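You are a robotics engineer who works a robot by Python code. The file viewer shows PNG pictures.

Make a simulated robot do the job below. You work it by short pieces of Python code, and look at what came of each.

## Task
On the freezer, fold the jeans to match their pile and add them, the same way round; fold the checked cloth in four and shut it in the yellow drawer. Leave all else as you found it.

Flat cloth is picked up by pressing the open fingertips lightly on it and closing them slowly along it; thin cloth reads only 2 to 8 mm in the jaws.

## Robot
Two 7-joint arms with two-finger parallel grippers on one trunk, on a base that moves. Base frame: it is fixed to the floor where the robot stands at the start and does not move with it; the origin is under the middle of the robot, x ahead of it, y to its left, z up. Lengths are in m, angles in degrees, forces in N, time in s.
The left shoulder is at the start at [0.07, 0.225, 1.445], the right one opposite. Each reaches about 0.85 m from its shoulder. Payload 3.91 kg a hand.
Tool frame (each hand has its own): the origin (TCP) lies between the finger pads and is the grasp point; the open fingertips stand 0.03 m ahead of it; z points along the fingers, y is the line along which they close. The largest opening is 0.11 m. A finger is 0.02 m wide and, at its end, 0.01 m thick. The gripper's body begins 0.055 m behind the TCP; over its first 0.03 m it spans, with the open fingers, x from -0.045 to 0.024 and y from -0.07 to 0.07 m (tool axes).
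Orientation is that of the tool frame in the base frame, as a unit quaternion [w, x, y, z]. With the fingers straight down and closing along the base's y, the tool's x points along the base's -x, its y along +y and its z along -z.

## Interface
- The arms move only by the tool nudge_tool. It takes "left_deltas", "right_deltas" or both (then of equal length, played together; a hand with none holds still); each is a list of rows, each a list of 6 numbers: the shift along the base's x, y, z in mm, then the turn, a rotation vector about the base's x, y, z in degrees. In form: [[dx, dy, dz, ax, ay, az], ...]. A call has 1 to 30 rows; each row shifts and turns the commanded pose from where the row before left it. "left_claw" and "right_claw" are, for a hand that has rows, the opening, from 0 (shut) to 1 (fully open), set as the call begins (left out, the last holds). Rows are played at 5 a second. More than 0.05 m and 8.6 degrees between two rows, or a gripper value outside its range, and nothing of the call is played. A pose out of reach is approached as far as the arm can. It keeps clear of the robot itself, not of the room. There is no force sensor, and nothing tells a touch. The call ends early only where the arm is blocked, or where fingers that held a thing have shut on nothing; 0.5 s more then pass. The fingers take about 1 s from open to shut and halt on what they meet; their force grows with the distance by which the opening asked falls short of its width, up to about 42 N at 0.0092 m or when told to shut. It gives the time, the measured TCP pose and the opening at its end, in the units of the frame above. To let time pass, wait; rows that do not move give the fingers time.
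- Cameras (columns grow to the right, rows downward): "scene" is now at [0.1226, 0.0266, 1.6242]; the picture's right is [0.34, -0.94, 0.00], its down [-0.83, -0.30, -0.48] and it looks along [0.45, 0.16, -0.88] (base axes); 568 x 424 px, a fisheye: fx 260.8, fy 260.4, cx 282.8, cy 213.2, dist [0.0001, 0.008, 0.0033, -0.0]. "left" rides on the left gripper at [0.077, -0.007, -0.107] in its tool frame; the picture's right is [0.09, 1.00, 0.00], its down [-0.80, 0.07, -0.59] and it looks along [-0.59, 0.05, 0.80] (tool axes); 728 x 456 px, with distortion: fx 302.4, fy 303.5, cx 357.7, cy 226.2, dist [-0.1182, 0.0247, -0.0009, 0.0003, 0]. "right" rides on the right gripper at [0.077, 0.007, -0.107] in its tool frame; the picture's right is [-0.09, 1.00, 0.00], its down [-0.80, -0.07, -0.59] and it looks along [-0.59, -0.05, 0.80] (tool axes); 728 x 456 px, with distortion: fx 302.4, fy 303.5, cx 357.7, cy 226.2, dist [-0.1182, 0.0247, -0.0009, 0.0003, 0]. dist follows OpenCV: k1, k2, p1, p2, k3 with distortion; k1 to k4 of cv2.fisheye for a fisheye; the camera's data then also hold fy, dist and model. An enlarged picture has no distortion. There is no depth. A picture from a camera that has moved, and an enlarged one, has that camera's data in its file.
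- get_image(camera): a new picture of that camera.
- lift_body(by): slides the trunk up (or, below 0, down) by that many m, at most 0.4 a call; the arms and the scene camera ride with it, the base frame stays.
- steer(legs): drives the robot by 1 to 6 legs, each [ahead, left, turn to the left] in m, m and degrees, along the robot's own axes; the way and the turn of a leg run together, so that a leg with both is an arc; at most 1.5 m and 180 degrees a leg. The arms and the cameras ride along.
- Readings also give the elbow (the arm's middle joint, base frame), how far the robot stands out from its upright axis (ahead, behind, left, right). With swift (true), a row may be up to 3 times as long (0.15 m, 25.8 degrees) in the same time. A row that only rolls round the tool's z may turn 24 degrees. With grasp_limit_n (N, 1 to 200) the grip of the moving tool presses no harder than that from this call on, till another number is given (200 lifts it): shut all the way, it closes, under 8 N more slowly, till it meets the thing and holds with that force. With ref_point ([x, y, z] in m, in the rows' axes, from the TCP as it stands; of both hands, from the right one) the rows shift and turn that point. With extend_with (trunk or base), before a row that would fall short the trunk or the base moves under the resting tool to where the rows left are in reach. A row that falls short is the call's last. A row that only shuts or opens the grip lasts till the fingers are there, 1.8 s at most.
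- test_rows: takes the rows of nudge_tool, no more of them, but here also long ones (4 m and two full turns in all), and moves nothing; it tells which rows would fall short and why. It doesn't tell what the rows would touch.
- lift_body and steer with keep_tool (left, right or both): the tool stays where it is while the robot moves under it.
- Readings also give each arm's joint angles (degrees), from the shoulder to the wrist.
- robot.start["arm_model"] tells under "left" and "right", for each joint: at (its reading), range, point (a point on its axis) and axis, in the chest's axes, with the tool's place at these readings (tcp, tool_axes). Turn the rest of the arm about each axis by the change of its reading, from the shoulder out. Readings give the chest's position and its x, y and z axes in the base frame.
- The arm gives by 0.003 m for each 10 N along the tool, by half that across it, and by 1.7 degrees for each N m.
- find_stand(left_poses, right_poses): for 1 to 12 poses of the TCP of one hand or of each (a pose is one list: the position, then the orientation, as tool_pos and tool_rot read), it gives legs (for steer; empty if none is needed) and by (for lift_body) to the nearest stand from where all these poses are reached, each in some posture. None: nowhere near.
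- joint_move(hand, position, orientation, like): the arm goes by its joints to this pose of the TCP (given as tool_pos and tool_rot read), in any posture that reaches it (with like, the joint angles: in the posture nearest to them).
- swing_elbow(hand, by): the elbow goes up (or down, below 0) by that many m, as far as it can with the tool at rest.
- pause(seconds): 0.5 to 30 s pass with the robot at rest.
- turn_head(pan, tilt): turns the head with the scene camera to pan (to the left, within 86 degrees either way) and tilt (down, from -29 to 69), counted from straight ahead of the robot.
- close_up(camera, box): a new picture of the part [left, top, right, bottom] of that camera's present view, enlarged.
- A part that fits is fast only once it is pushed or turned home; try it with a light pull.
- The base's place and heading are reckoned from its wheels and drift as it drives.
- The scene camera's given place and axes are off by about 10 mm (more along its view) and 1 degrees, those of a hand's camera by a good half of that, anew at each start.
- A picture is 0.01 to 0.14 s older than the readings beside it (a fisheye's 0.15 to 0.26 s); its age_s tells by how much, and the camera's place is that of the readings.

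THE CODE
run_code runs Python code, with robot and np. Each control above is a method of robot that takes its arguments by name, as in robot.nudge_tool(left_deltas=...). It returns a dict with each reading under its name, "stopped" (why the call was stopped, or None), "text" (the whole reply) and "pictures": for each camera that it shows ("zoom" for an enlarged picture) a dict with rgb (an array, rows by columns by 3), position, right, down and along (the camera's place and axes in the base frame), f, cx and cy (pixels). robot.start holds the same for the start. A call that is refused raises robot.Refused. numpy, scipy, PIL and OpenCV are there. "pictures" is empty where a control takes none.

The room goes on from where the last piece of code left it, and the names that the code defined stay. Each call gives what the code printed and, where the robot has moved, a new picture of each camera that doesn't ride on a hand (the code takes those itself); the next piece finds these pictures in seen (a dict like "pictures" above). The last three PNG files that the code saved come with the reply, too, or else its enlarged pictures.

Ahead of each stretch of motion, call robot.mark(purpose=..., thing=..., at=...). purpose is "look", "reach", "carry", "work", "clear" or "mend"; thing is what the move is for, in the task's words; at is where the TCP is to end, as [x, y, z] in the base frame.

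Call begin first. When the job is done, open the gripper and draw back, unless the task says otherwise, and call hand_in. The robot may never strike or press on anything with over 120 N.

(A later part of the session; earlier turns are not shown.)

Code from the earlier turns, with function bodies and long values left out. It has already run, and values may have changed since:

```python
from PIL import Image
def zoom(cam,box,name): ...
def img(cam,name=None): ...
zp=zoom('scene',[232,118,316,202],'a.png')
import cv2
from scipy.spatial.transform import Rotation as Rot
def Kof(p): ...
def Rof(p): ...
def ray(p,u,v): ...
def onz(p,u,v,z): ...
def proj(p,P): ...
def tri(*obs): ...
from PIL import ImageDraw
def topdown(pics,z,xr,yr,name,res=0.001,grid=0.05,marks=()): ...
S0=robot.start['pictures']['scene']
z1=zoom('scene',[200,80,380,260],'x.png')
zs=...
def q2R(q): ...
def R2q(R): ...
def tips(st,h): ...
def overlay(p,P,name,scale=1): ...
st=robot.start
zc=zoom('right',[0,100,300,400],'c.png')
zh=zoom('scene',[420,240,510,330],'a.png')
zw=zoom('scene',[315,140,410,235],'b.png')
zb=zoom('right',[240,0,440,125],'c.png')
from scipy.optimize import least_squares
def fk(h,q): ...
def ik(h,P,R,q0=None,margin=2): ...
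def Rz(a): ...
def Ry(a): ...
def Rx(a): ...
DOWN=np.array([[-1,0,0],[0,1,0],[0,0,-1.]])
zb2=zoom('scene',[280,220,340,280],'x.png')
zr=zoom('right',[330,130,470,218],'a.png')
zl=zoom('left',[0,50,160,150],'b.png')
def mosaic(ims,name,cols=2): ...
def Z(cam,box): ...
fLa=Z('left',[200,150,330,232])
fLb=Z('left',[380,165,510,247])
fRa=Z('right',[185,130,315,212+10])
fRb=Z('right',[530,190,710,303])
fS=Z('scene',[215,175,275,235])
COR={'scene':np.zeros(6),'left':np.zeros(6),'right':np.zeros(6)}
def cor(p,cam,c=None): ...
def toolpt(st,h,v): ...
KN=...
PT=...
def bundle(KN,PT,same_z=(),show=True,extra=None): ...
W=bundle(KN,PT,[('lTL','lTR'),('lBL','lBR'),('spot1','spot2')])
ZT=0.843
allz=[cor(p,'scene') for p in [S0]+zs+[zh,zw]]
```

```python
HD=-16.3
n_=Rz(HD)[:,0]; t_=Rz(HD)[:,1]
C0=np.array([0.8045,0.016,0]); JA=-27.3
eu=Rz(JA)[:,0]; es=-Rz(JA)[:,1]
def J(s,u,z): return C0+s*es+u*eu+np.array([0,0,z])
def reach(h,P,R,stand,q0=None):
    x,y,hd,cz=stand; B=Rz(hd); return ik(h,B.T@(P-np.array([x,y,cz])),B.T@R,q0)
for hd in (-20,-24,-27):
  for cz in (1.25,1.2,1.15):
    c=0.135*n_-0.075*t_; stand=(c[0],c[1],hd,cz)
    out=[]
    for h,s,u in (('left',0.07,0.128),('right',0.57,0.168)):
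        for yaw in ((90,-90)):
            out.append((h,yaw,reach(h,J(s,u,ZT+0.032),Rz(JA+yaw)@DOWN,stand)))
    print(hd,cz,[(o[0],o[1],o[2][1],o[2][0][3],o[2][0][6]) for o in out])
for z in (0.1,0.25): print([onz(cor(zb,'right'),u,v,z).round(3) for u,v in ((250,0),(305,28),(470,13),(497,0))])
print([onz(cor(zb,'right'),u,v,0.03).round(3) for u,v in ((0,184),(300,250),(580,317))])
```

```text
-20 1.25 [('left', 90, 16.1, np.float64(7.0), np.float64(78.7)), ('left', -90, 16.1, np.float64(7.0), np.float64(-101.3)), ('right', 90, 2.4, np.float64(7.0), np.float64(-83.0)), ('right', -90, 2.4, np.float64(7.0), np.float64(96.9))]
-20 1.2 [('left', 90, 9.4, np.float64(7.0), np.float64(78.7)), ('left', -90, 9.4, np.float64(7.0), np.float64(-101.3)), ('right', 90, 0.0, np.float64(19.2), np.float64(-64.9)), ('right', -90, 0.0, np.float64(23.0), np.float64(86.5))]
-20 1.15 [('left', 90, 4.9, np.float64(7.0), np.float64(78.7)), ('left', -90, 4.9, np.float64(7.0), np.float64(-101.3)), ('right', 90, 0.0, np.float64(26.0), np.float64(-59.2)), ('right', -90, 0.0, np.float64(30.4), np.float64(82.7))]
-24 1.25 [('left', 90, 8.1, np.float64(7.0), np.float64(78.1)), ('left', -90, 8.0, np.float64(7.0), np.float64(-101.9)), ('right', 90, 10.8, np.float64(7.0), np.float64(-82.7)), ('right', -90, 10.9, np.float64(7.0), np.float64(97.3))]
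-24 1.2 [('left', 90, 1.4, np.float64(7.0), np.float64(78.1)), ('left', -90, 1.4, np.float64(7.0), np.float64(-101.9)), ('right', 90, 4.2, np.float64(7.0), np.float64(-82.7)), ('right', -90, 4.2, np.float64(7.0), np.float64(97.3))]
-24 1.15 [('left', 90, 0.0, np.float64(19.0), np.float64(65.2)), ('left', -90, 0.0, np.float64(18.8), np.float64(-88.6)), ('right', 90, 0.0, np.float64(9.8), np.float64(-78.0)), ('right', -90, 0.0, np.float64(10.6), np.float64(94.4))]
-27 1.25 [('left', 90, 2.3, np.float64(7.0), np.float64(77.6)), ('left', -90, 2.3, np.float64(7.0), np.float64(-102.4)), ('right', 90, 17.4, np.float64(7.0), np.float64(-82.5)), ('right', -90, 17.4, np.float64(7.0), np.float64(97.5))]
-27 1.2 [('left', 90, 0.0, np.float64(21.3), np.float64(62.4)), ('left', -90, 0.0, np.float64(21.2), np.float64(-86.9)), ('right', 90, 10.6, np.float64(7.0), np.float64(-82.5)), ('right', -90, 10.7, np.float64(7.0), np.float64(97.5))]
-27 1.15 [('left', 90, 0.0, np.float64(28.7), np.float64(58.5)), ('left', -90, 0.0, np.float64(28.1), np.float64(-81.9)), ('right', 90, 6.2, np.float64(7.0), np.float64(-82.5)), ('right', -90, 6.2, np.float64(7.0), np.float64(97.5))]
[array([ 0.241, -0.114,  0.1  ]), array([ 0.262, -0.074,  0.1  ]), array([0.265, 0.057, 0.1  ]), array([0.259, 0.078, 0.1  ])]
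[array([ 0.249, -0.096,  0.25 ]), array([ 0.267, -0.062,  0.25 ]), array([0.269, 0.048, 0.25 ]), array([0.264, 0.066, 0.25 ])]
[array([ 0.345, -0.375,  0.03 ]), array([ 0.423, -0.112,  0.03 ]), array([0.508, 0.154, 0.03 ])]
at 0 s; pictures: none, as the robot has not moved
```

```python
ST=robot.start
def show(r,keys=('left_tool_pos','left_tool_rot','left_opening','left_joint angles','left_elbow','right_tool_pos','right_tool_rot','right_opening','right_joint angles','right_elbow','robot x, y, heading','chest position')):
    print('stopped:',r.get('stopped'),'t',r.get('time_s'))
    for k in keys:
        if k in r: print(' ',k,r[k])
def upd(r):
    global ST
    ST={**ST,**{k:v for k,v in r.items() if k!='pictures'}}; return r
def leg_to(x,y,hd):
    x0,y0,h0=ST['robot x, y, heading']; th=np.radians(hd-h0); d=Rz(h0).T@np.array([x-x0,y-y0,0])
    k=1 if abs(th)<1e-6 else (th/2)/np.sin(th/2); v=k*Rz(-np.degrees(th)/2)@d
    return [float(v[0]),float(v[1]),float(hd-h0)]
c=0.14*n_-0.085*t_
lg=leg_to(c[0],c[1],-23); print(c,lg)
robot.mark(purpose='reach',thing='jeans',at=[float(v) for v in J(0.07,0.128,ZT+0.03)])
r=upd(robot.steer(legs=[lg])); print(r['text'])
r=upd(robot.turn_head(pan=0,tilt=56)); show(r)
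```

```text
[ 0.11051607 -0.12087679 -0.        ] [0.1330726510158607, -0.09751897427395875, -22.9]
time_s: 3.6
left_tool_pos: [0.5356, 0.2954, 0.9631]
left_tool_rot: [-0.001, 0.053, 0.999, -0.001]
left_opening: 0.1099
left_joint angles: [6.8, 2.2, 22.0, 86.9, -5.9, -93.9, -16.3]
left_elbow: [0.184, 0.203, 1.15]
right_tool_pos: [0.4068, -0.076, 0.9508]
right_tool_rot: [-0.002, 0.053, 0.999, -0.001]
right_opening: 0.1099
right_joint angles: [-1.5, 1.1, -35.3, 94.7, -0.6, -92.8, 35.9]
right_elbow: [0.09, -0.253, 1.145]
trunk travel left (down, up): [-0.94, 0.0]
robot x, y, heading: [0.0329, -0.0267, -5.9]
stands out: [0.51, 0.26, 0.44, 0.29]
chest position: [0.0394, -0.0259, 1.4448]
chest axes: [[0.9944, -0.1061, -0.0029], [0.1061, 0.9944, -0.0011], [0.003, 0.0008, 1.0]]
head pan, tilt: [20.1, 61.4]
stopped in leg 1: the robot was blocked (the scanner: something stands in the base's way); the commanded pose is now the measured one
stopped: None t 4.8
  left_tool_pos [0.5355, 0.2955, 0.963]
  left_tool_rot [-0.001, 0.053, 0.999, -0.001]
  left_opening 0.1099
  left_joint angles [6.8, 2.2, 22.0, 86.9, -5.9, -93.9, -16.3]
  left_elbow [0.184, 0.203, 1.15]
  right_tool_pos [0.4068, -0.0759, 0.9508]
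  right_tool_rot [-0.002, 0.053, 0.999, -0.001]
  right_opening 0.1099
  right_joint angles [-1.5, 1.1, -35.3, 94.7, -0.6, -92.8, 36.0]
  right_elbow [0.09, -0.253, 1.145]
  robot x, y, heading [0.0328, -0.0267, -5.9]
  chest position [0.0394, -0.0259, 1.4448]
at 5 s; pictures: scene
```

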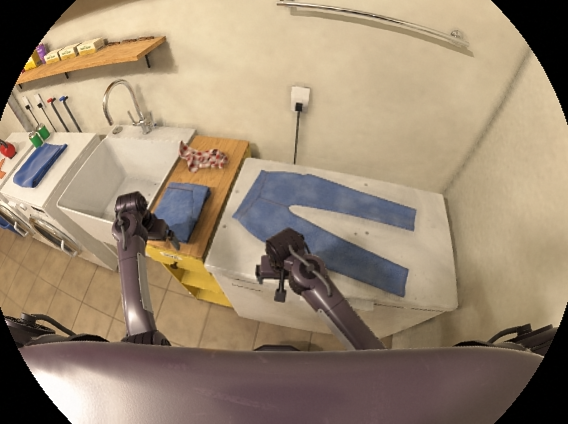

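```python
S1=seen['scene']; print({k:v for k,v in S1.items() if k!='rgb'})
za=zoom('scene',[170,240,470,400],'a.png')
R1=img('right','b.png'); L1=img('left','c.png')
```

```text
{'position': array([ 0.1687, -0.0393,  1.6313]), 'right': array([-0.1044, -0.9945,  0.0011]), 'down': array([-0.8266,  0.0862, -0.5562]), 'along': array([ 0.5531, -0.059 , -0.831 ]), 'f': 260.8, 'cx': 282.8, 'cy': 213.2, 'fy': 260.4, 'dist': array([ 0.0001,  0.008 ,  0.0033, -0.    ]), 'model': 'fisheye', 'age_s': 0.213}
at 5 s; pictures: a.png, b.png, c.png
```

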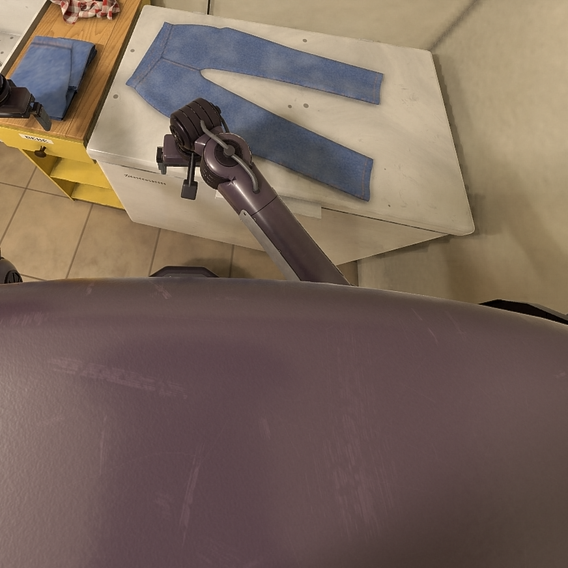

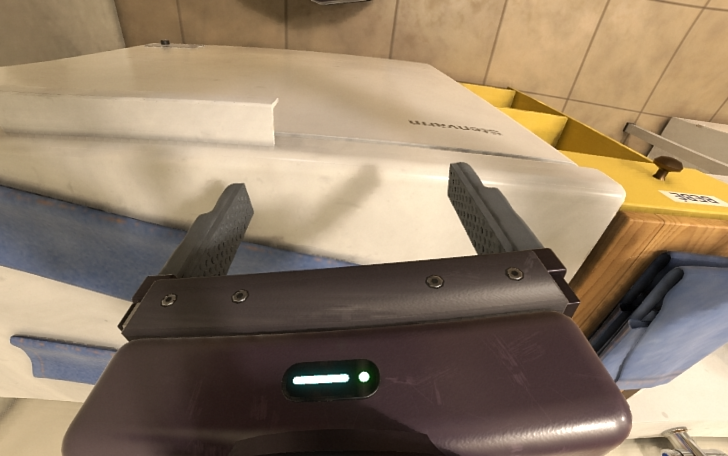

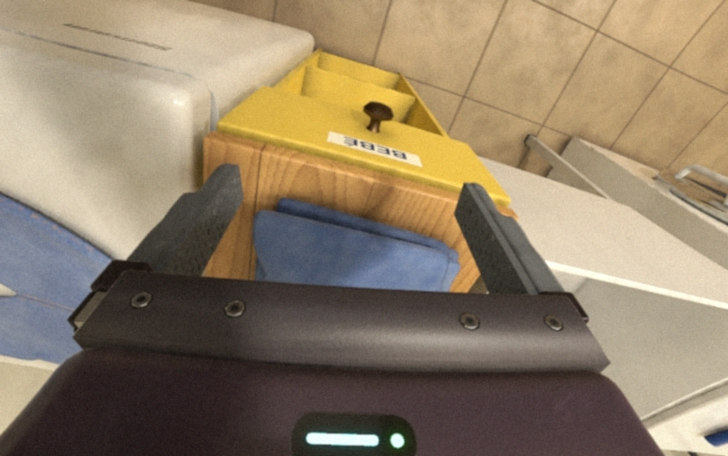

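```python
zf=Z('scene',[250,270,470,380]); 
topdown([cor(S1,'scene'),cor(zf,'scene')],0.0,(0.0,1.0),(-1.2,0.8),'a.png',res=0.002,grid=0.1)
zq=zoom('right',[540,200,728,400],'b.png')
zq2=zoom('right',[0,0,400,130],'c.png')
```

```text
at 5 s; pictures: a.png, b.png, c.png
```

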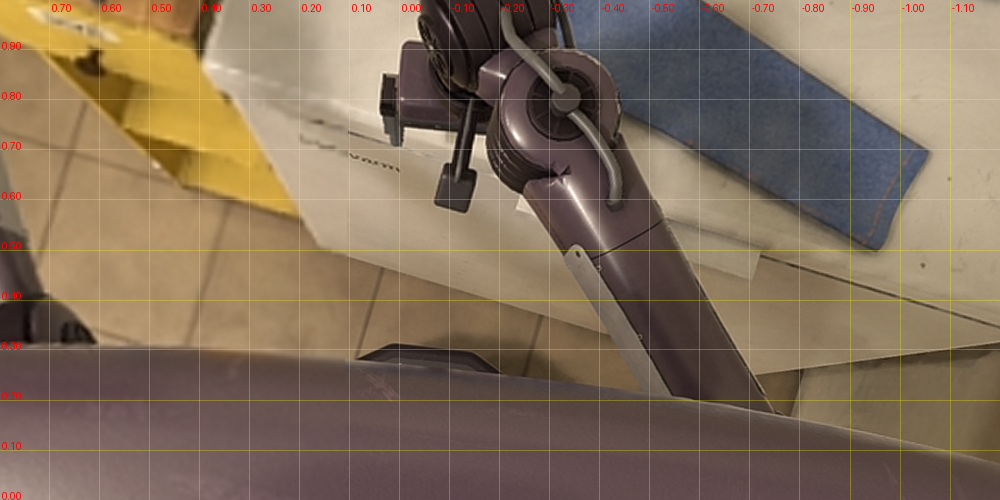

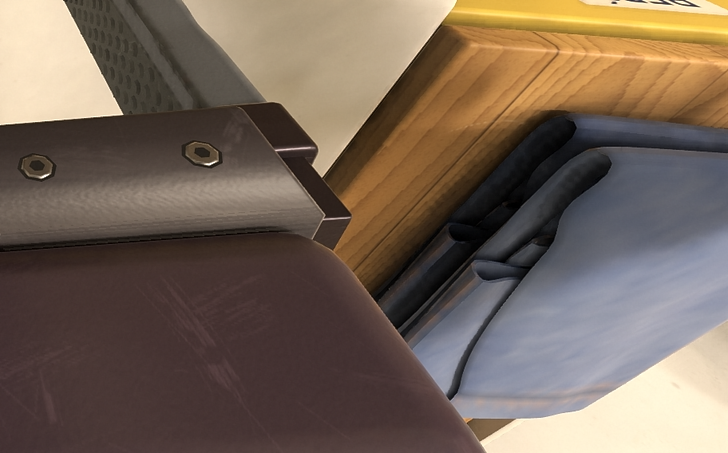

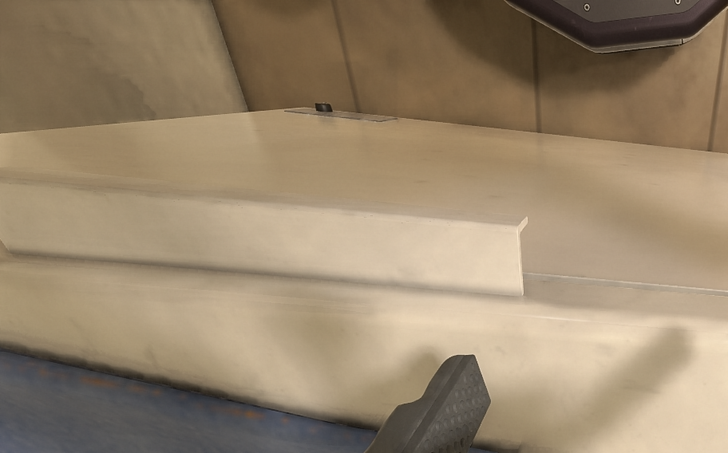

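```python
PL=J(0.07,0.128,ZT+0.032); PR=J(0.57,0.168,ZT+0.032)
fs=robot.find_stand(left_poses=[list(PL)+R2q(Rz(JA+90)@DOWN)],right_poses=[list(PR)+R2q(Rz(JA-90)@DOWN)]); print(fs)
c=0.04*n_-0.075*t_
lg=leg_to(c[0],c[1],HD); print(lg)
r=upd(robot.steer(legs=[lg,[0.095,0,0]])); print(r['text'])
x,y,h=ST['robot x, y, heading']; print(np.dot([x,y,0],n_),np.dot([x,y,0],t_))
```

```text
{'stopped': None, 'text': 'legs: None\nby: None', 'legs': None, 'by': None, 'pictures': {}}
[-0.004294696826910302, -0.05851113102026064, -10.4]
time_s: 6.5
left_tool_pos: [0.5355, 0.2954, 0.9631]
left_tool_rot: [-0.001, 0.053, 0.999, -0.001]
left_opening: 0.1099
left_joint angles: [6.8, 2.2, 22.0, 86.9, -5.9, -93.9, -16.3]
left_elbow: [0.184, 0.203, 1.15]
right_tool_pos: [0.4068, -0.076, 0.9508]
right_tool_rot: [-0.002, 0.053, 0.999, -0.001]
right_opening: 0.1099
right_joint angles: [-1.5, 1.1, -35.3, 94.7, -0.6, -92.8, 36.0]
right_elbow: [0.09, -0.253, 1.145]
trunk travel left (down, up): [-0.94, 0.0]
robot x, y, heading: [0.0328, -0.0267, -5.9]
stands out: [0.51, 0.26, 0.44, 0.29]
chest position: [0.0394, -0.0259, 1.4448]
chest axes: [[0.9944, -0.1061, -0.0029], [0.1061, 0.9944, -0.0011], [0.003, 0.0007, 1.0]]
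head pan, tilt: [0.1, 56.0]
stopped in leg 1: the robot was blocked (the scanner: something stands in the base's way); the commanded pose is now the measured one
0.038975414704971165 -0.01642093324313565
at 7 s; pictures: scene
```

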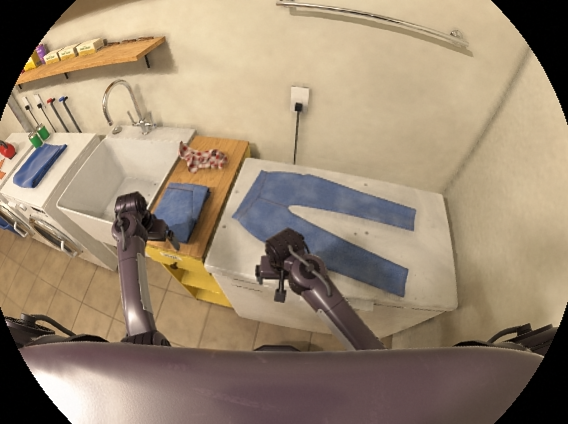

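```python
def F(xp,yp,z): return xp*n_+yp*t_+np.array([0,0,z])
def toF(P): return np.array([np.dot(P[:2],n_[:2]),np.dot(P[:2],t_[:2])])
def apply_legs(legs):
    x,y,h=ST['robot x, y, heading']
    for a,l,t in legs:
        th=np.radians(t); k=1 if abs(th)<1e-6 else np.sin(th/2)/(th/2); d=k*Rz(h+t/2)@np.array([a,l,0]); x+=d[0]; y+=d[1]; h+=t
    return toF(np.array([x,y])).round(3),round(h-HD,1)
for xp in (0.7,0.75,0.8,0.85,0.9,1.0):
  for both in (0,1):
    kw=dict(left_poses=[list(F(xp,0.17,0.875))+R2q(Rz(HD)@DOWN)])
    if both: kw['right_poses']=[list(F(xp-0.05,-0.33,0.875))+R2q(Rz(HD)@DOWN)]
    fs=robot.find_stand(**kw); print(xp,both,fs['legs'],fs['by'],apply_legs(fs['legs']) if fs['legs'] is not None else None)
```

```text
0.7 0 [[0.075, 0.0, 0.0], [0.0, 0.0, -15.0]] -0.2 (array([ 0.113, -0.003]), -4.6)
0.7 1 [[0.075, 0.0, 0.0], [0.0, 0.0, -15.0]] -0.2 (array([ 0.113, -0.003]), -4.6)
0.75 0 [[0.075, 0.0, 0.0], [0.0, 0.0, -30.0]] -0.2 (array([ 0.113, -0.003]), -19.6)
0.75 1 [[0.075, 0.0, 0.0], [0.0, 0.0, -15.0]] -0.4 (array([ 0.113, -0.003]), -4.6)
0.8 0 [[0.075, 0.0, 0.0], [0.0, 0.0, -60.0]] -0.2 (array([ 0.113, -0.003]), -49.6)
0.8 1 [[0.075, 0.0, 0.0], [0.0, 0.0, -15.0]] -0.3 (array([ 0.113, -0.003]), -4.6)
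0.85 0 [[0.075, 0.0, 0.0], [0.0, 0.0, -60.0]] -0.3 (array([ 0.113, -0.003]), -49.6)
0.85 1 None None None
0.9 0 [[0.15, 0.225, 0.0], [0.0, 0.0, -90.0]] -0.3 (array([0.146, 0.232]), -79.6)
0.9 1 None None None
1.0 0 None None None
1.0 1 None None None
at 7 s; pictures: scene
```

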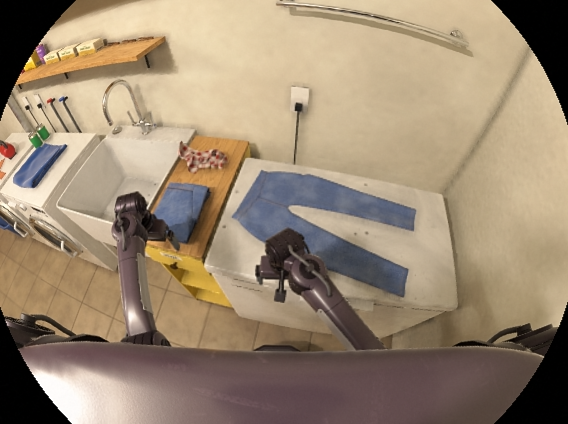

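```python
for xp,yp in ((0.75,-0.55),(0.85,-0.5),(0.6,-0.6),(0.85,-0.3),(0.88,-0.4)):
    fs=robot.find_stand(right_poses=[list(F(xp,yp,0.875))+R2q(Rz(HD)@DOWN)]); print(xp,yp,fs['legs'],fs['by'],apply_legs(fs['legs']) if fs['legs'] is not None else None)
robot.mark(purpose='look',thing='floor right of the base',at=[float(v) for v in ST['right_tool_pos']])
r=upd(robot.turn_head(pan=-60,tilt=60))
```

```text
0.75 -0.55 [[0.075, 0.0, 0.0], [0.0, 0.0, 15.0]] -0.3 (array([ 0.113, -0.003]), 25.4)
0.85 -0.5 None None None
0.6 -0.6 [[0.075, 0.0, 0.0]] -0.4 (array([ 0.113, -0.003]), 10.4)
0.85 -0.3 [[0.075, 0.0, 0.0], [0.0, 0.0, 30.0]] -0.3 (array([ 0.113, -0.003]), 40.4)
0.88 -0.4 [[0.075, 0.0, 0.0], [0.0, 0.0, 30.0]] -0.4 (array([ 0.113, -0.003]), 40.4)
at 8 s; pictures: scene
```

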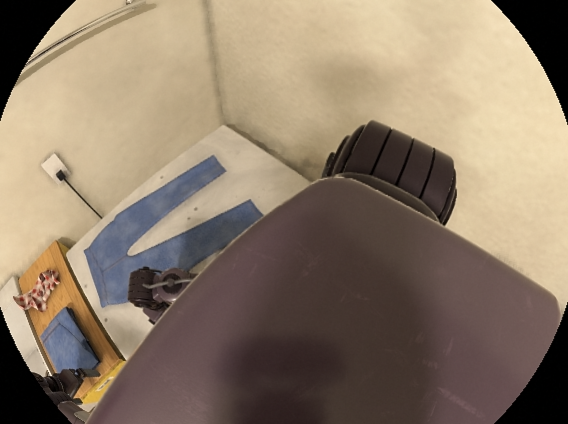

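```python
from scipy.spatial.transform import Slerp
from scipy.interpolate import PchipInterpolator, CubicSpline
CMD={}
def meas(h): return np.array(ST[h+'_tool_pos'],float),q2R(ST[h+'_tool_rot'])
def sync():
    for h in('left','right'): CMD[h]=meas(h)
sync()
def dense(h,wps,start=None,N=400):
    p0,R0_=CMD[h] if start is None else start
    Ps=[p0]+[np.array(w[0],float) for w in wps]; Rs=[R0_]
    for w in wps: Rs.append(Rs[-1] if len(w)<2 or w[1] is None else w[1])
    k=np.arange(len(Ps)); tt=np.linspace(0,k[-1],N)
    P=PchipInterpolator(k,np.array(Ps))(tt) if len(Ps)>2 else np.outer(1-tt,Ps[0])+np.outer(tt,Ps[1])
    return P,Slerp(k,Rot.from_matrix(Rs))(tt)
def plan(left=None,right=None,step=0.035,ang=7.5,n=None,ease=True):
    D={h:dense(h,w) for h,w in(('left',left),('right',right)) if w}
    c=np.zeros(399)
    for P,R in D.values():
        c=np.maximum(c,np.maximum(np.linalg.norm(np.diff(P,axis=0),axis=1)/step,np.degrees((R[1:]*R[:-1].inv()).magnitude())/ang))
    cum=np.r_[0,np.cumsum(c+1e-9)]
    m=max(1,int(np.ceil(cum[-1]+(1 if ease and cum[-1]>2 else 0)))) if n is None else n
    w=np.ones(m)
    if ease and m>3: w[0]=.55; w[-1]=.45
    idx=np.interp(np.cumsum(w)/w.sum()*cum[-1],cum,np.arange(400)); out={}
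    for h,(P,R) in D.items():
        out[h]=[(np.array([np.interp(i,np.arange(400),P[:,j]) for j in range(3)]),R[int(round(i))].as_matrix()) for i in idx]
    return out
def rows_of(h,poses):
    p,R=CMD[h]; rows=[]
    for P,Q in poses:
        rows.append([float(v) for v in np.r_[(P-p)*1000,np.degrees(Rot.from_matrix(Q@R.T).as_rotvec())].round(3)]); p,R=P,Q
    return rows
def test(pl):
    r=robot.test_rows(**{h+'_deltas':rows_of(h,ps) for h,ps in pl.items()}); print('TEST:',r['text']); return r
def play(pl,lc=None,rc=None,quiet=False,**kw):
    n=len(next(iter(pl.values())))
    for a in range(0,n,30):
        args={h+'_deltas':rows_of(h,ps[a:a+30]) for h,ps in pl.items()}
        if lc is not None: args['left_claw']=float(lc)
        if rc is not None: args['right_claw']=float(rc)
        r=upd(robot.nudge_tool(**args,**kw))
        for h,ps in pl.items(): CMD[h]=ps[a:a+30][-1]
        if r['stopped']:
            print('STOPPED',r['stopped']); print(r['text']); sync(); break
    if not quiet: status(pl.keys())
    return r
def status(hs=('left','right')):
    for h in hs:
        p,R=meas(h); print(h,'pos',p,'err mm',((p-CMD[h][0])*1000).round(1),'rot err',round(np.degrees(Rot.from_matrix(R@CMD[h][1].T).magnitude()),1),'open',ST[h+'_opening'],'q',ST[h+'_joint angles'],'elbow',ST[h+'_elbow'])
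    print('t',ST['time_s'],'chest',ST['chest position'],'base',ST['robot x, y, heading'])
def mark(purpose,thing,at): robot.mark(purpose=purpose,thing=thing,at=[round(float(v),4) for v in at])
r=upd(robot.turn_head(pan=0,tilt=56)); sync()
pl=plan(left=[(F(0.56,0.30,0.96),Rz(JA+90+14)@DOWN)],right=[(F(0.45,-0.12,0.96),Rz(JA-90+14)@DOWN)],ang=8.3)
test(pl)
mark('reach','jeans',F(0.45,-0.12,0.96))
play(pl,lc=0.4,rc=0.4)
R2=img('right','a.png'); L2=img('left','b.png'); ST2=dict(ST)
```

```text
TEST: every row is in reach
left pos [0.6206 0.1298 0.9609] err mm [-1.1 -1.   0.9] rot err 0.1 open 0.0437 q [25.4, -3.5, -4.6, 62.9, 38.9, -87.9, 49.4] elbow [0.272, 0.154, 1.183]
right pos [ 0.3974 -0.2426  0.9607] err mm [-0.8 -1.1  0.7] rot err 0.1 open 0.0439 q [-9.3, 6.6, -19.5, 104.7, 37.9, -94.7, 79.8] elbow [0.048, -0.282, 1.147]
t 13.7 chest [0.0399, -0.0275, 1.4448] base [0.0328, -0.0267, -5.9]
at 14 s; pictures: scene, a.png, b.png
```

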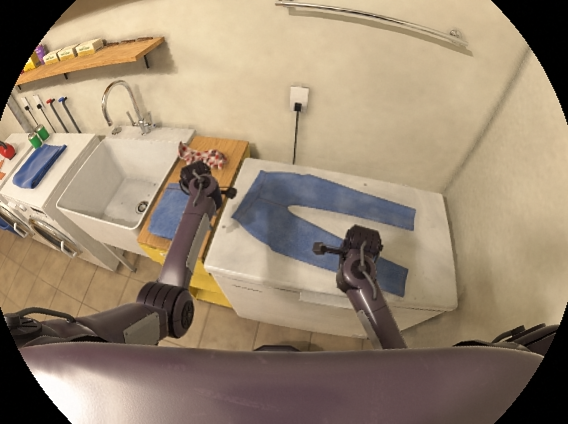

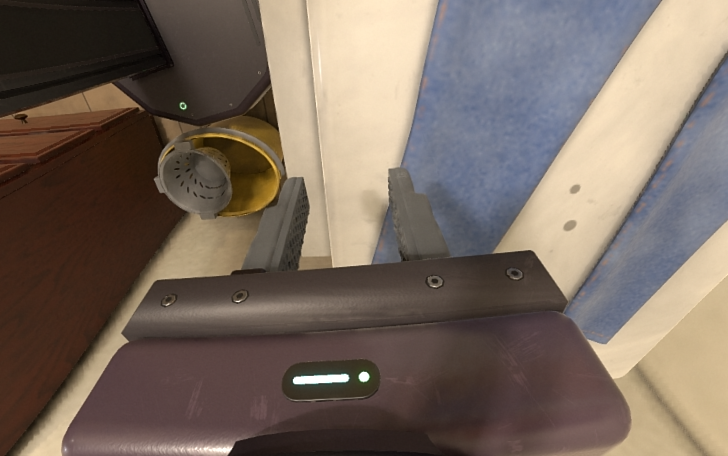

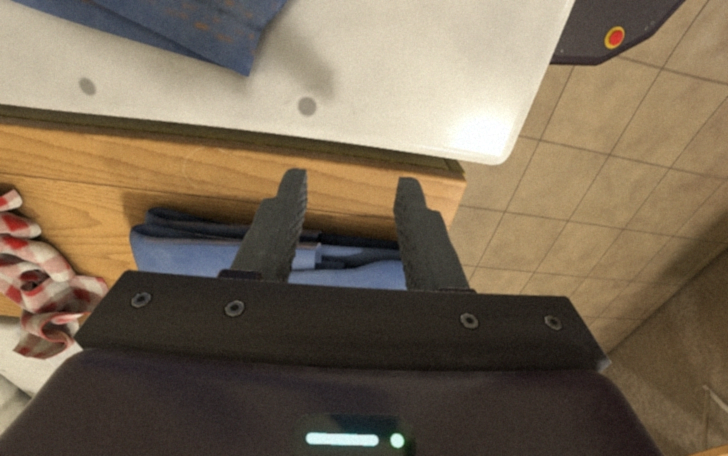

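```python
zk=zoom('right',[60,40,330,240],'a.png')
R2c=cor(R2,'right')
for z in (0.25,0.3): print(z,[toF(onz(R2c,u,v,z)).round(3) for u,v in ((225,127),(225,214),(283,170),(160,178))])
print('base',[toF(onz(R2c,u,v,0.2)).round(3) for u,v in ((113,85),(148,112),(195,122),(245,112),(270,85))])
print('cupboard foot',[toF(onz(R2c,u,v,0.0)).round(3) for u,v in ((150,112),(170,160),(185,215))])
S2=seen['scene']
sA=Z('scene',[200,150,330,280]); sB=Z('scene',[320,165,450,295])
mosaic([sA['rgb'],sB['rgb']],'b.png')
topdown([cor(S2,'scene'),cor(sA,'scene'),cor(sB,'scene')],ZT+0.004,(0.2,1.05),(-0.9,0.25),'c.png',res=0.001,grid=0.05)
```

```text
0.25 [array([ 0.092, -0.29 ]), array([ 0.007, -0.578]), array([ 0.232, -0.432]), array([-0.166, -0.431])]
0.3 [array([ 0.114, -0.275]), array([ 0.034, -0.545]), array([ 0.245, -0.408]), array([-0.128, -0.407])]
base [array([-0.228, -0.155]), array([-0.152, -0.24 ]), array([-0.017, -0.283]), array([ 0.14 , -0.266]), array([ 0.227, -0.199])]
cupboard foot [array([-0.284, -0.286]), array([-0.279, -0.476]), array([-0.314, -0.735])]
at 14 s; pictures: a.png, b.png, c.png
```

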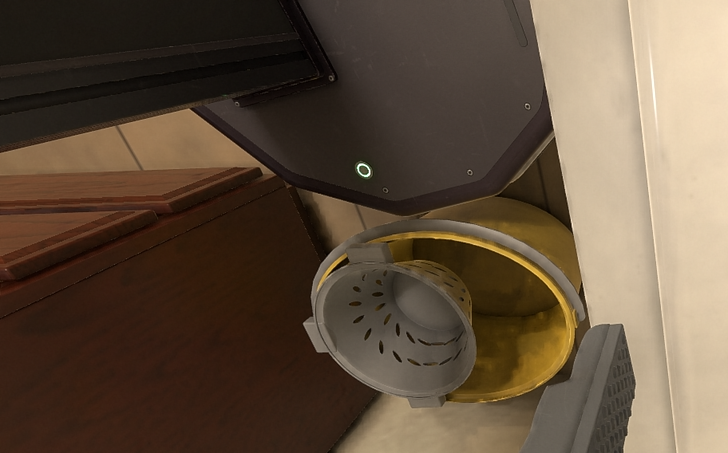

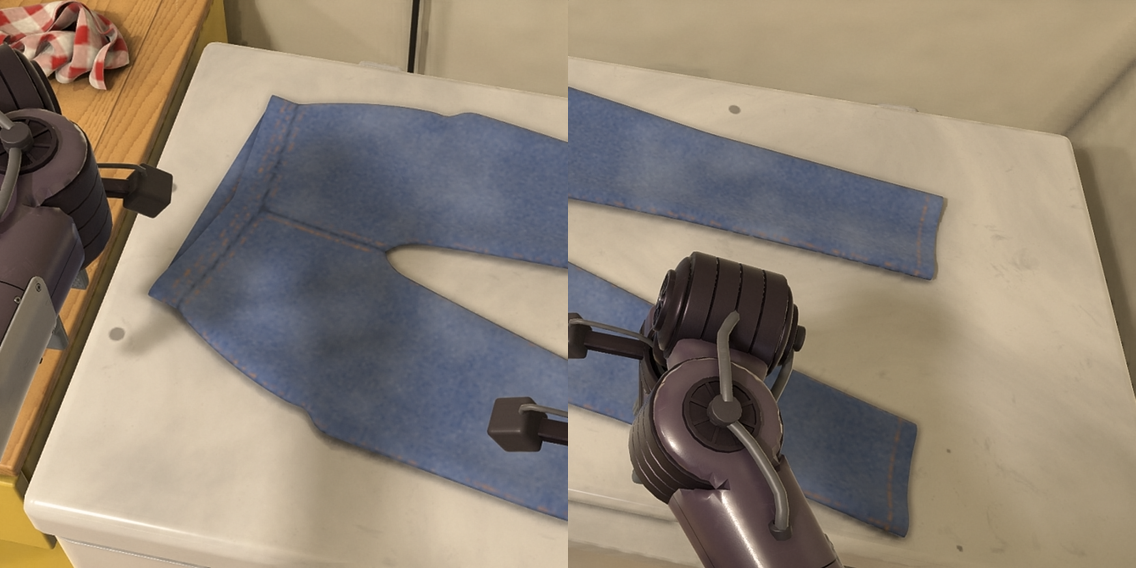

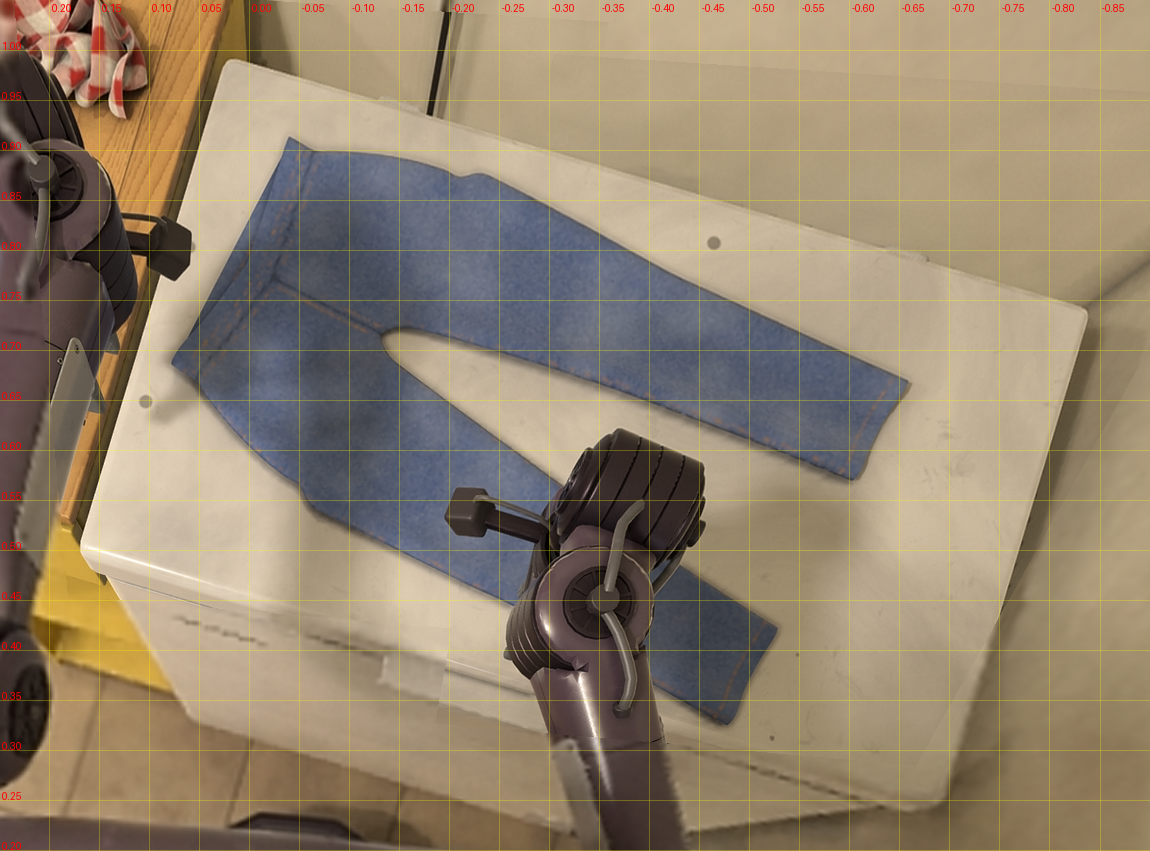

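```python
def spot(p,u,v,r=12):
    g=p['rgb'].astype(float).mean(2); u0,v0=int(round(u)),int(round(v)); w=g[v0-r:v0+r+1,u0-r:u0+r+1]
    bg=np.median(np.r_[w[0],w[-1],w[:,0],w[:,-1]]); d=np.clip(bg-w-0.3*(bg-w.min()),0,None); yy,xx=np.mgrid[-r:r+1,-r:r+1]
    return (round(u0+(d*xx).sum()/d.sum(),1),round(v0+(d*yy).sum()/d.sum(),1))
print(proj(cor(za,'scene'),[W['spot1'],W['spot2']]))
a1=spot(za,306,106,4); a2=spot(za,289,102.5,3); print(a1,a2)
PT['s1b']=[('scene',za,a1),('right',R2,spot(R2,570,225,9))]
PT['s2b']=[('scene',za,a2),('right',R2,spot(R2,575,189,8))]
PT['s3b']=[('scene',sA,spot(sA,116,334,13)),('left',L2,spot(L2,307,105,14))]
a4=proj(cor(za,'scene'),onz(cor(L2,'left'),87,87,ZT))[0]; print(a4,spot(za,*a4,4))
PT['s4b']=[('scene',za,spot(za,*a4,4)),('left',L2,spot(L2,87,87,13))]
PT['wc']=[('scene',sA,(149,292)),('left',L2,(249,75))]
PT.pop('cabFL',None)
W=bundle(KN,PT,[('lTL','lTR'),('lBL','lBR'),('spot1','spot2','s1b','s2b','s3b','s4b')])
```

```text
[[306.25868235 104.47140045]
 [289.92702761 105.23602434]]
(np.float64(305.6), np.float64(105.3)) (np.float64(289.1), np.float64(105.0))
[131.57533156  50.41449825] (np.float64(132.0), np.float64(50.1))
scene [-0.04  0.67 -1.23] [ 0.6 -1.3 -2.4]
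left [0.52 0.05 0.23] [2.5 0.2 6.3]
right [0.34 1.14 0.95] [ 1.7  2.8 -7.2]
w 0.009502560653580785 cost 20.96778847164785
lTL [0.5802 0.3567 0.8105] [0.0003, 0.0002, 0.0001]
lBL [0.5804 0.3577 0.7857] [0.0002, 0.0002]
lTR [0.5548 0.2705 0.8104] [0.0006, 0.0004, 0.0005]
lBR [0.5538 0.2709 0.7857] [0.0001, 0.0001, 0.0001]
knob [0.5479 0.3193 0.7441] [0.0002, 0.0, 0.0002]
v [0.4567 0.0358 0.7152] [0.0006, 0.0011, 0.0006]
m [ 0.4434 -0.0118  0.7156] [0.0012, 0.0031, 0.002]
spot1 [ 0.5857 -0.4061  0.8411] [0.0006, 0.0006]
spot2 [ 0.5869 -0.3612  0.8411] [0.0008, 0.0008]
s1b [ 0.5836 -0.4042  0.8411] [0.0005, 0.0005]
s2b [ 0.5864 -0.3595  0.8411] [0.0019, 0.0019]
s3b [0.6505 0.1056 0.8411] [0.0003, 0.0003]
s4b [0.8095 0.0615 0.8411] [0.0004, 0.0004]
wc [0.6774 0.0766 0.864 ] [0.0003, 0.0003]
at 14 s; pictures: none, as the robot has not moved
```

```python
ZT=0.841
lA=zoom('left',[0,0,330,200],'a.png'); rA=zoom('right',[480,130,728,380],'b.png')
L2c=cor(L2,'left');R2c=cor(R2,'right')
mosaic([topdown(R2c,ZT,(0.3,0.8),(-0.7,-0.1),None,res=0.001),topdown([cor(S1,'scene'),cor(za,'scene')],ZT,(0.3,0.8),(-0.7,-0.1),None,res=0.001)],'c.png')
```

```text
at 14 s; pictures: a.png, b.png, c.png
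```

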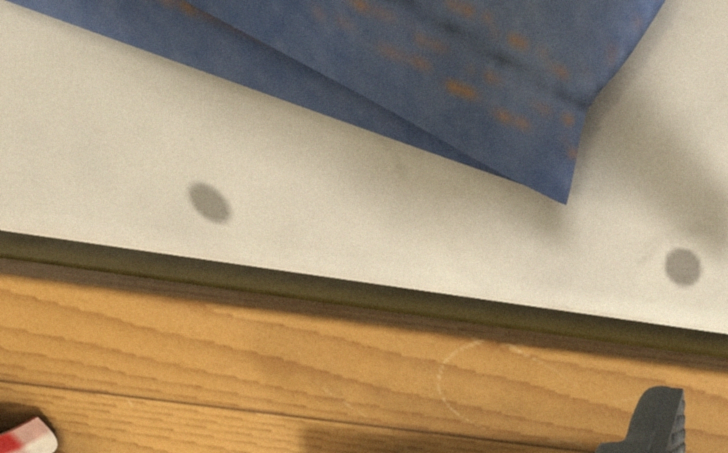

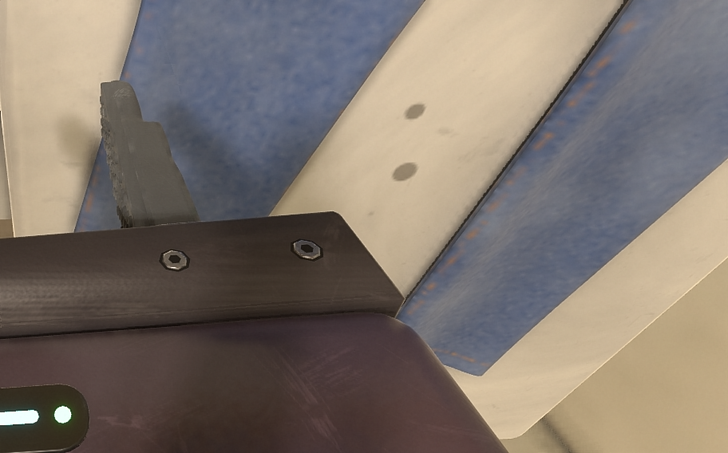

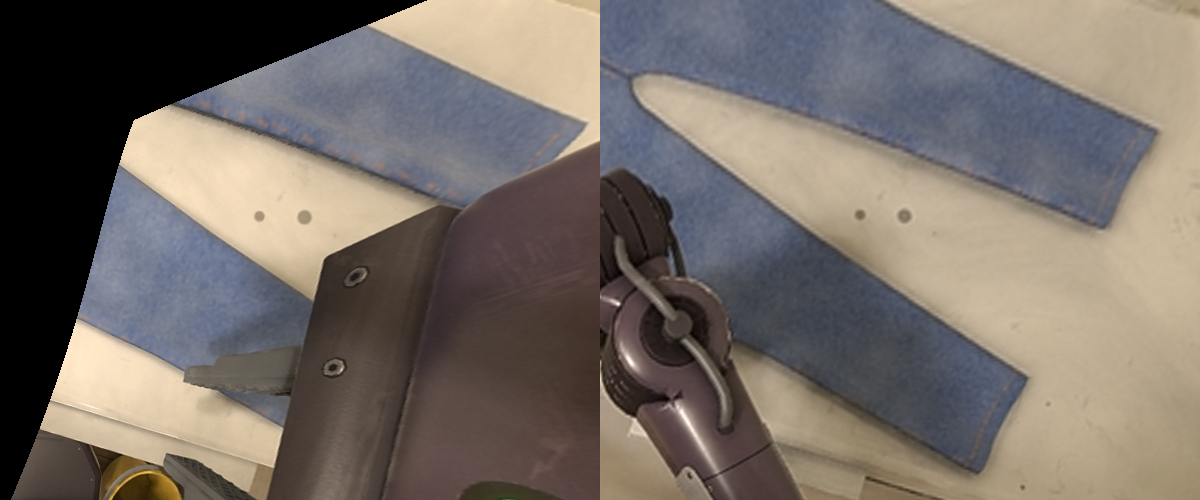

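```python
print('far hem outer',tri((cor(rA,'right'),482,375),(cor(sB,'scene'),377,197)))
c=F(0.14,0.006,0); lg=leg_to(c[0],c[1],-19.5); print(lg)
mark('reach','jeans',J(0.04,0.11,ZT+0.03))
r=upd(robot.steer(legs=[lg])); print(r['text']); sync()
print(toF(np.array(ST['robot x, y, heading'][:2])))
```

```text
far hem outer (array([ 0.6576, -0.6455,  0.8595]), [0.0006, 0.0006])
[0.10247345416738013, 0.016071005946145838, -13.6]
time_s: 15.6
left_tool_pos: [0.7453, -0.0225, 0.9606]
left_tool_rot: [0.0, -0.521, 0.854, 0.001]
left_opening: 0.0437
left_joint angles: [25.3, -3.5, -4.6, 63.0, 39.0, -88.0, 49.3]
left_elbow: [0.412, 0.085, 1.183]
right_tool_pos: [0.4396, -0.3308, 0.9604]
right_tool_rot: [0.0, 0.853, 0.522, -0.001]
right_opening: 0.0439
right_joint angles: [-9.4, 6.6, -19.6, 104.8, 37.9, -94.7, 79.8]
right_elbow: [0.09, -0.286, 1.147]
trunk travel left (down, up): [-0.94, 0.0]
robot x, y, heading: [0.1397, -0.0411, -19.8]
stands out: [0.62, 0.26, 0.28, 0.31]
chest position: [0.1445, -0.0371, 1.4448]
chest axes: [[0.9404, -0.3401, -0.0043], [0.3401, 0.9404, 0.0001], [0.004, -0.0016, 1.0]]
head pan, tilt: [0.0, 56.0]
[ 0.1456202  -0.00023886]
at 16 s; pictures: scene
```

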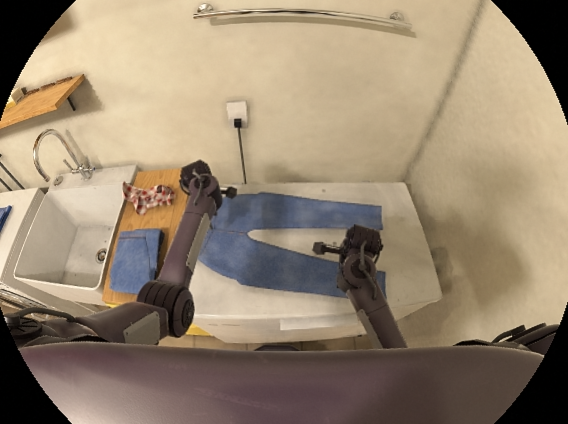

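```python
S3=seen['scene']; ST3=dict(ST)
L3=img('left','b.png'); R3=img('right','c.png')
sA3=Z('scene',[180,170,320,310]); sB3=Z('scene',[290,170,430,310])
topdown([cor(S3,'scene'),cor(sA3,'scene'),cor(sB3,'scene')],0.857,(0.2,1.05),(-0.9,0.25),'a.png',res=0.001,grid=0.05)
print(onz(cor(L3,'left'),*spot(L3,*proj(cor(L3,'left'),W['s3b'])[0],16),ZT),W['s3b'])
print(onz(cor(R3,'right'),*spot(R3,*proj(cor(R3,'right'),W['s1b'])[0],14),ZT),W['s1b'])
```

```text
[0.64678476 0.11381129 0.841     ] [0.6505034  0.10563814 0.84110936]
[ 0.5822734  -0.39829711  0.841     ] [ 0.58357492 -0.40416026  0.84107429]
at 16 s; pictures: b.png, c.png, a.png
```

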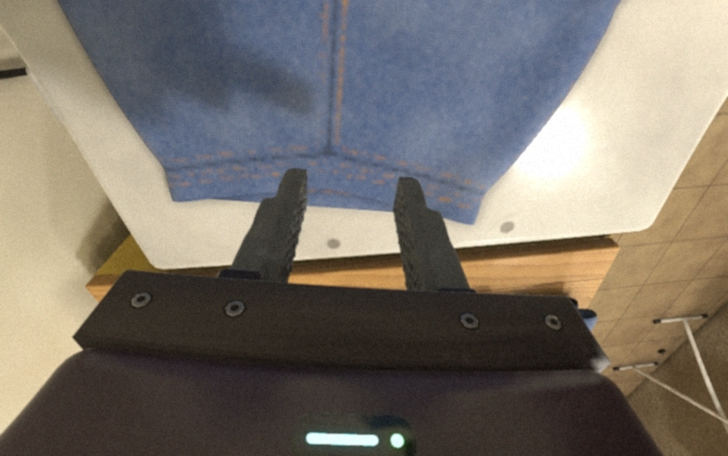

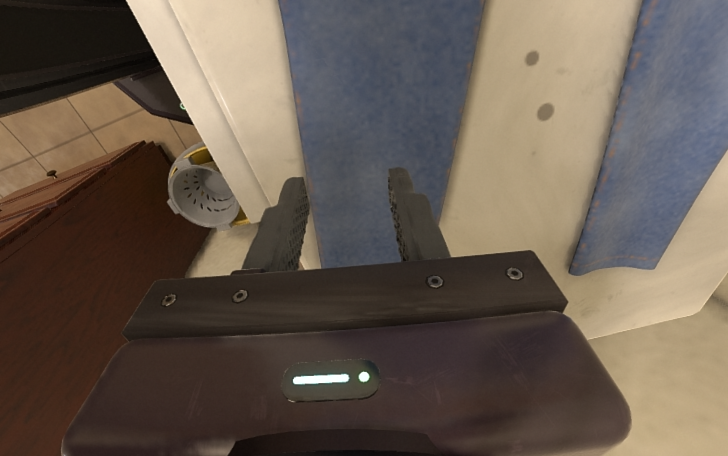

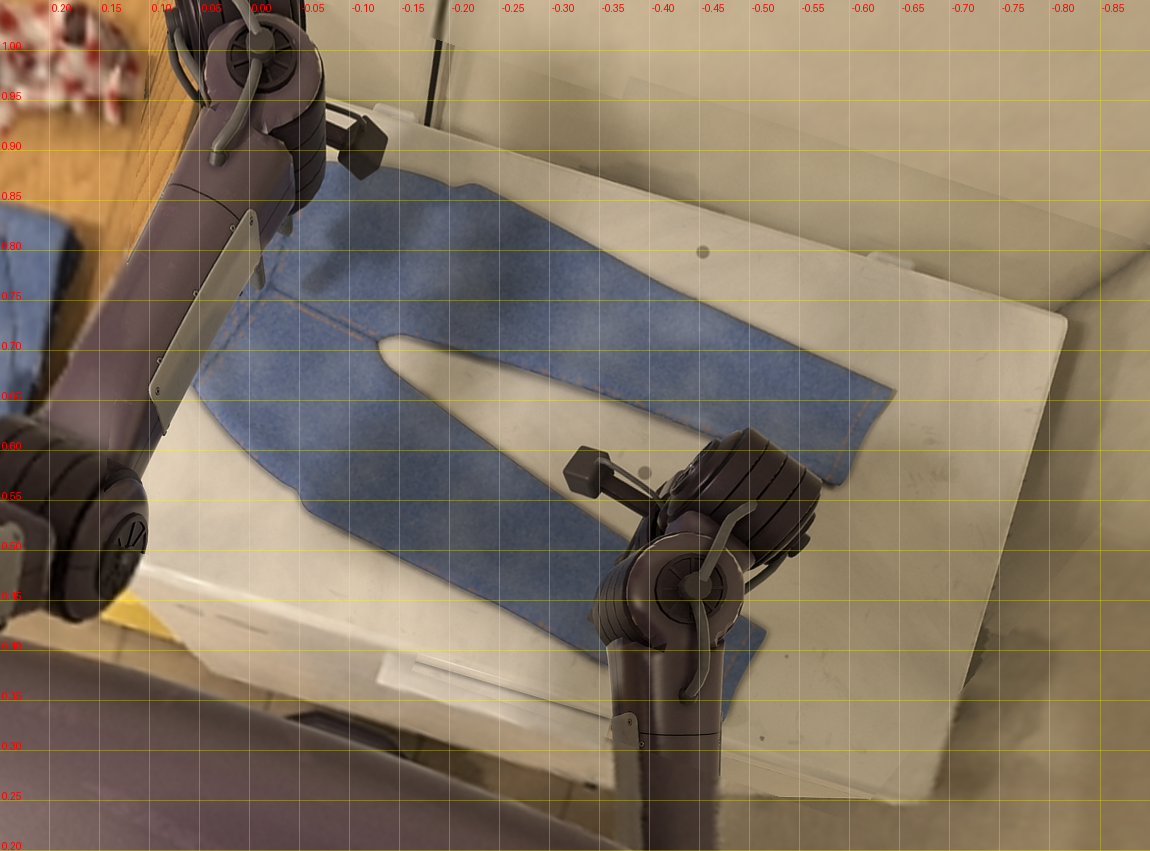

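```python
L3c=cor(L3,'left');R3c=cor(R3,'right');sA3c=cor(sA3,'scene');sB3c=cor(sB3,'scene')
wf=onz(L3c,173,201,0.864); wn=onz(L3c,473,224,0.864); print('waist',wf,wn,np.linalg.norm(wf-wn))
uv=proj(sB3c,[[0.661,-0.647,0.857],[0.565,-0.590,0.857],[0.42,-0.517,0.857]]); print(uv)
print('hem outer',tri((R3c,655,268),(sB3c,*uv[0])),'inner',tri((R3c,570,274),(sB3c,*uv[1])))
print('seam',onz(L3c,331,150,0.847),onz(L3c,336,2,0.847))
def bluemask(im):
    im=im.astype(int); return (im[...,2]-im[...,0])>12
def jmap(pics,z,name=None,sr=(-0.08,0.75),ur=(-0.27,0.25),res=0.001,marks=()):
    ss=np.arange(sr[0],sr[1],res); us=np.arange(ur[1],ur[0],-res); U,S=np.meshgrid(us,ss,indexing='ij')
    P=C0+S.reshape(-1,1)*es+U.reshape(-1,1)*eu; P[:,2]=z; out=np.zeros(S.shape+(3,),np.uint8)
    for p in pics:
        uv=proj(p,P).reshape(S.shape+(2,)).astype(np.float32); h,w=p['rgb'].shape[:2]
        im=cv2.remap(np.ascontiguousarray(p['rgb']),uv[...,0],uv[...,1],cv2.INTER_CUBIC)
        ok=(uv[...,0]>=1)&(uv[...,0]<w-2)&(uv[...,1]>=1)&(uv[...,1]<h-2); out[ok]=im[ok]
    I=Image.fromarray(out); D=ImageDraw.Draw(I,'RGBA')
    for s in np.arange(np.ceil(sr[0]/.05)*.05,sr[1],.05): c=(s-sr[0])/res; D.line([(c,0),(c,I.height)],fill=(255,255,0,70)); D.text((c+2,2),'%.2f'%s,fill=(255,0,0,255))
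    for u in np.arange(np.ceil(ur[0]/.05)*.05,ur[1],.05): r=(ur[1]-u)/res; D.line([(0,r),(I.width,r)],fill=(255,255,0,70)); D.text((2,r-10),'%.2f'%u,fill=(255,0,0,255))
    for m in marks:
        c=(m[0]-sr[0])/res; r=(ur[1]-m[1])/res; D.ellipse([c-3,r-3,c+3,r+3],outline=(255,0,255,255))
    if name: I.save(name)
    return np.array(I)
def toJ(P): d=np.array(P)[:2]-C0[:2]; return np.array([d@es[:2],d@eu[:2]])
C0=(wf+wn)/2; C0[2]=0
jmap([cor(S3,'scene'),sA3c,sB3c],0.852,'a.png',res=0.0007)
mosaic([jmap([L3c],0.852,sr=(-0.08,0.2),res=0.0007),jmap([R3c],0.852,sr=(0.35,0.75),res=0.0007)],'b.png')
```

```text
waist [ 0.8957441  -0.03509141  0.864     ] [0.68062464 0.07844267 0.864     ] 0.243241380120163
[[331.5692187  145.13996919]
 [333.86587852 232.56718022]
 [350.31771362 385.16258953]]
hem outer (array([ 0.663 , -0.6488,  0.8545]), [0.0007, 0.0007]) inner (array([ 0.5665, -0.5926,  0.8531]), [0.0, 0.0])
seam [ 0.76550328 -0.01720755  0.847     ] [ 0.72308198 -0.1020043   0.847     ]
at 16 s; pictures: a.png, b.png
```

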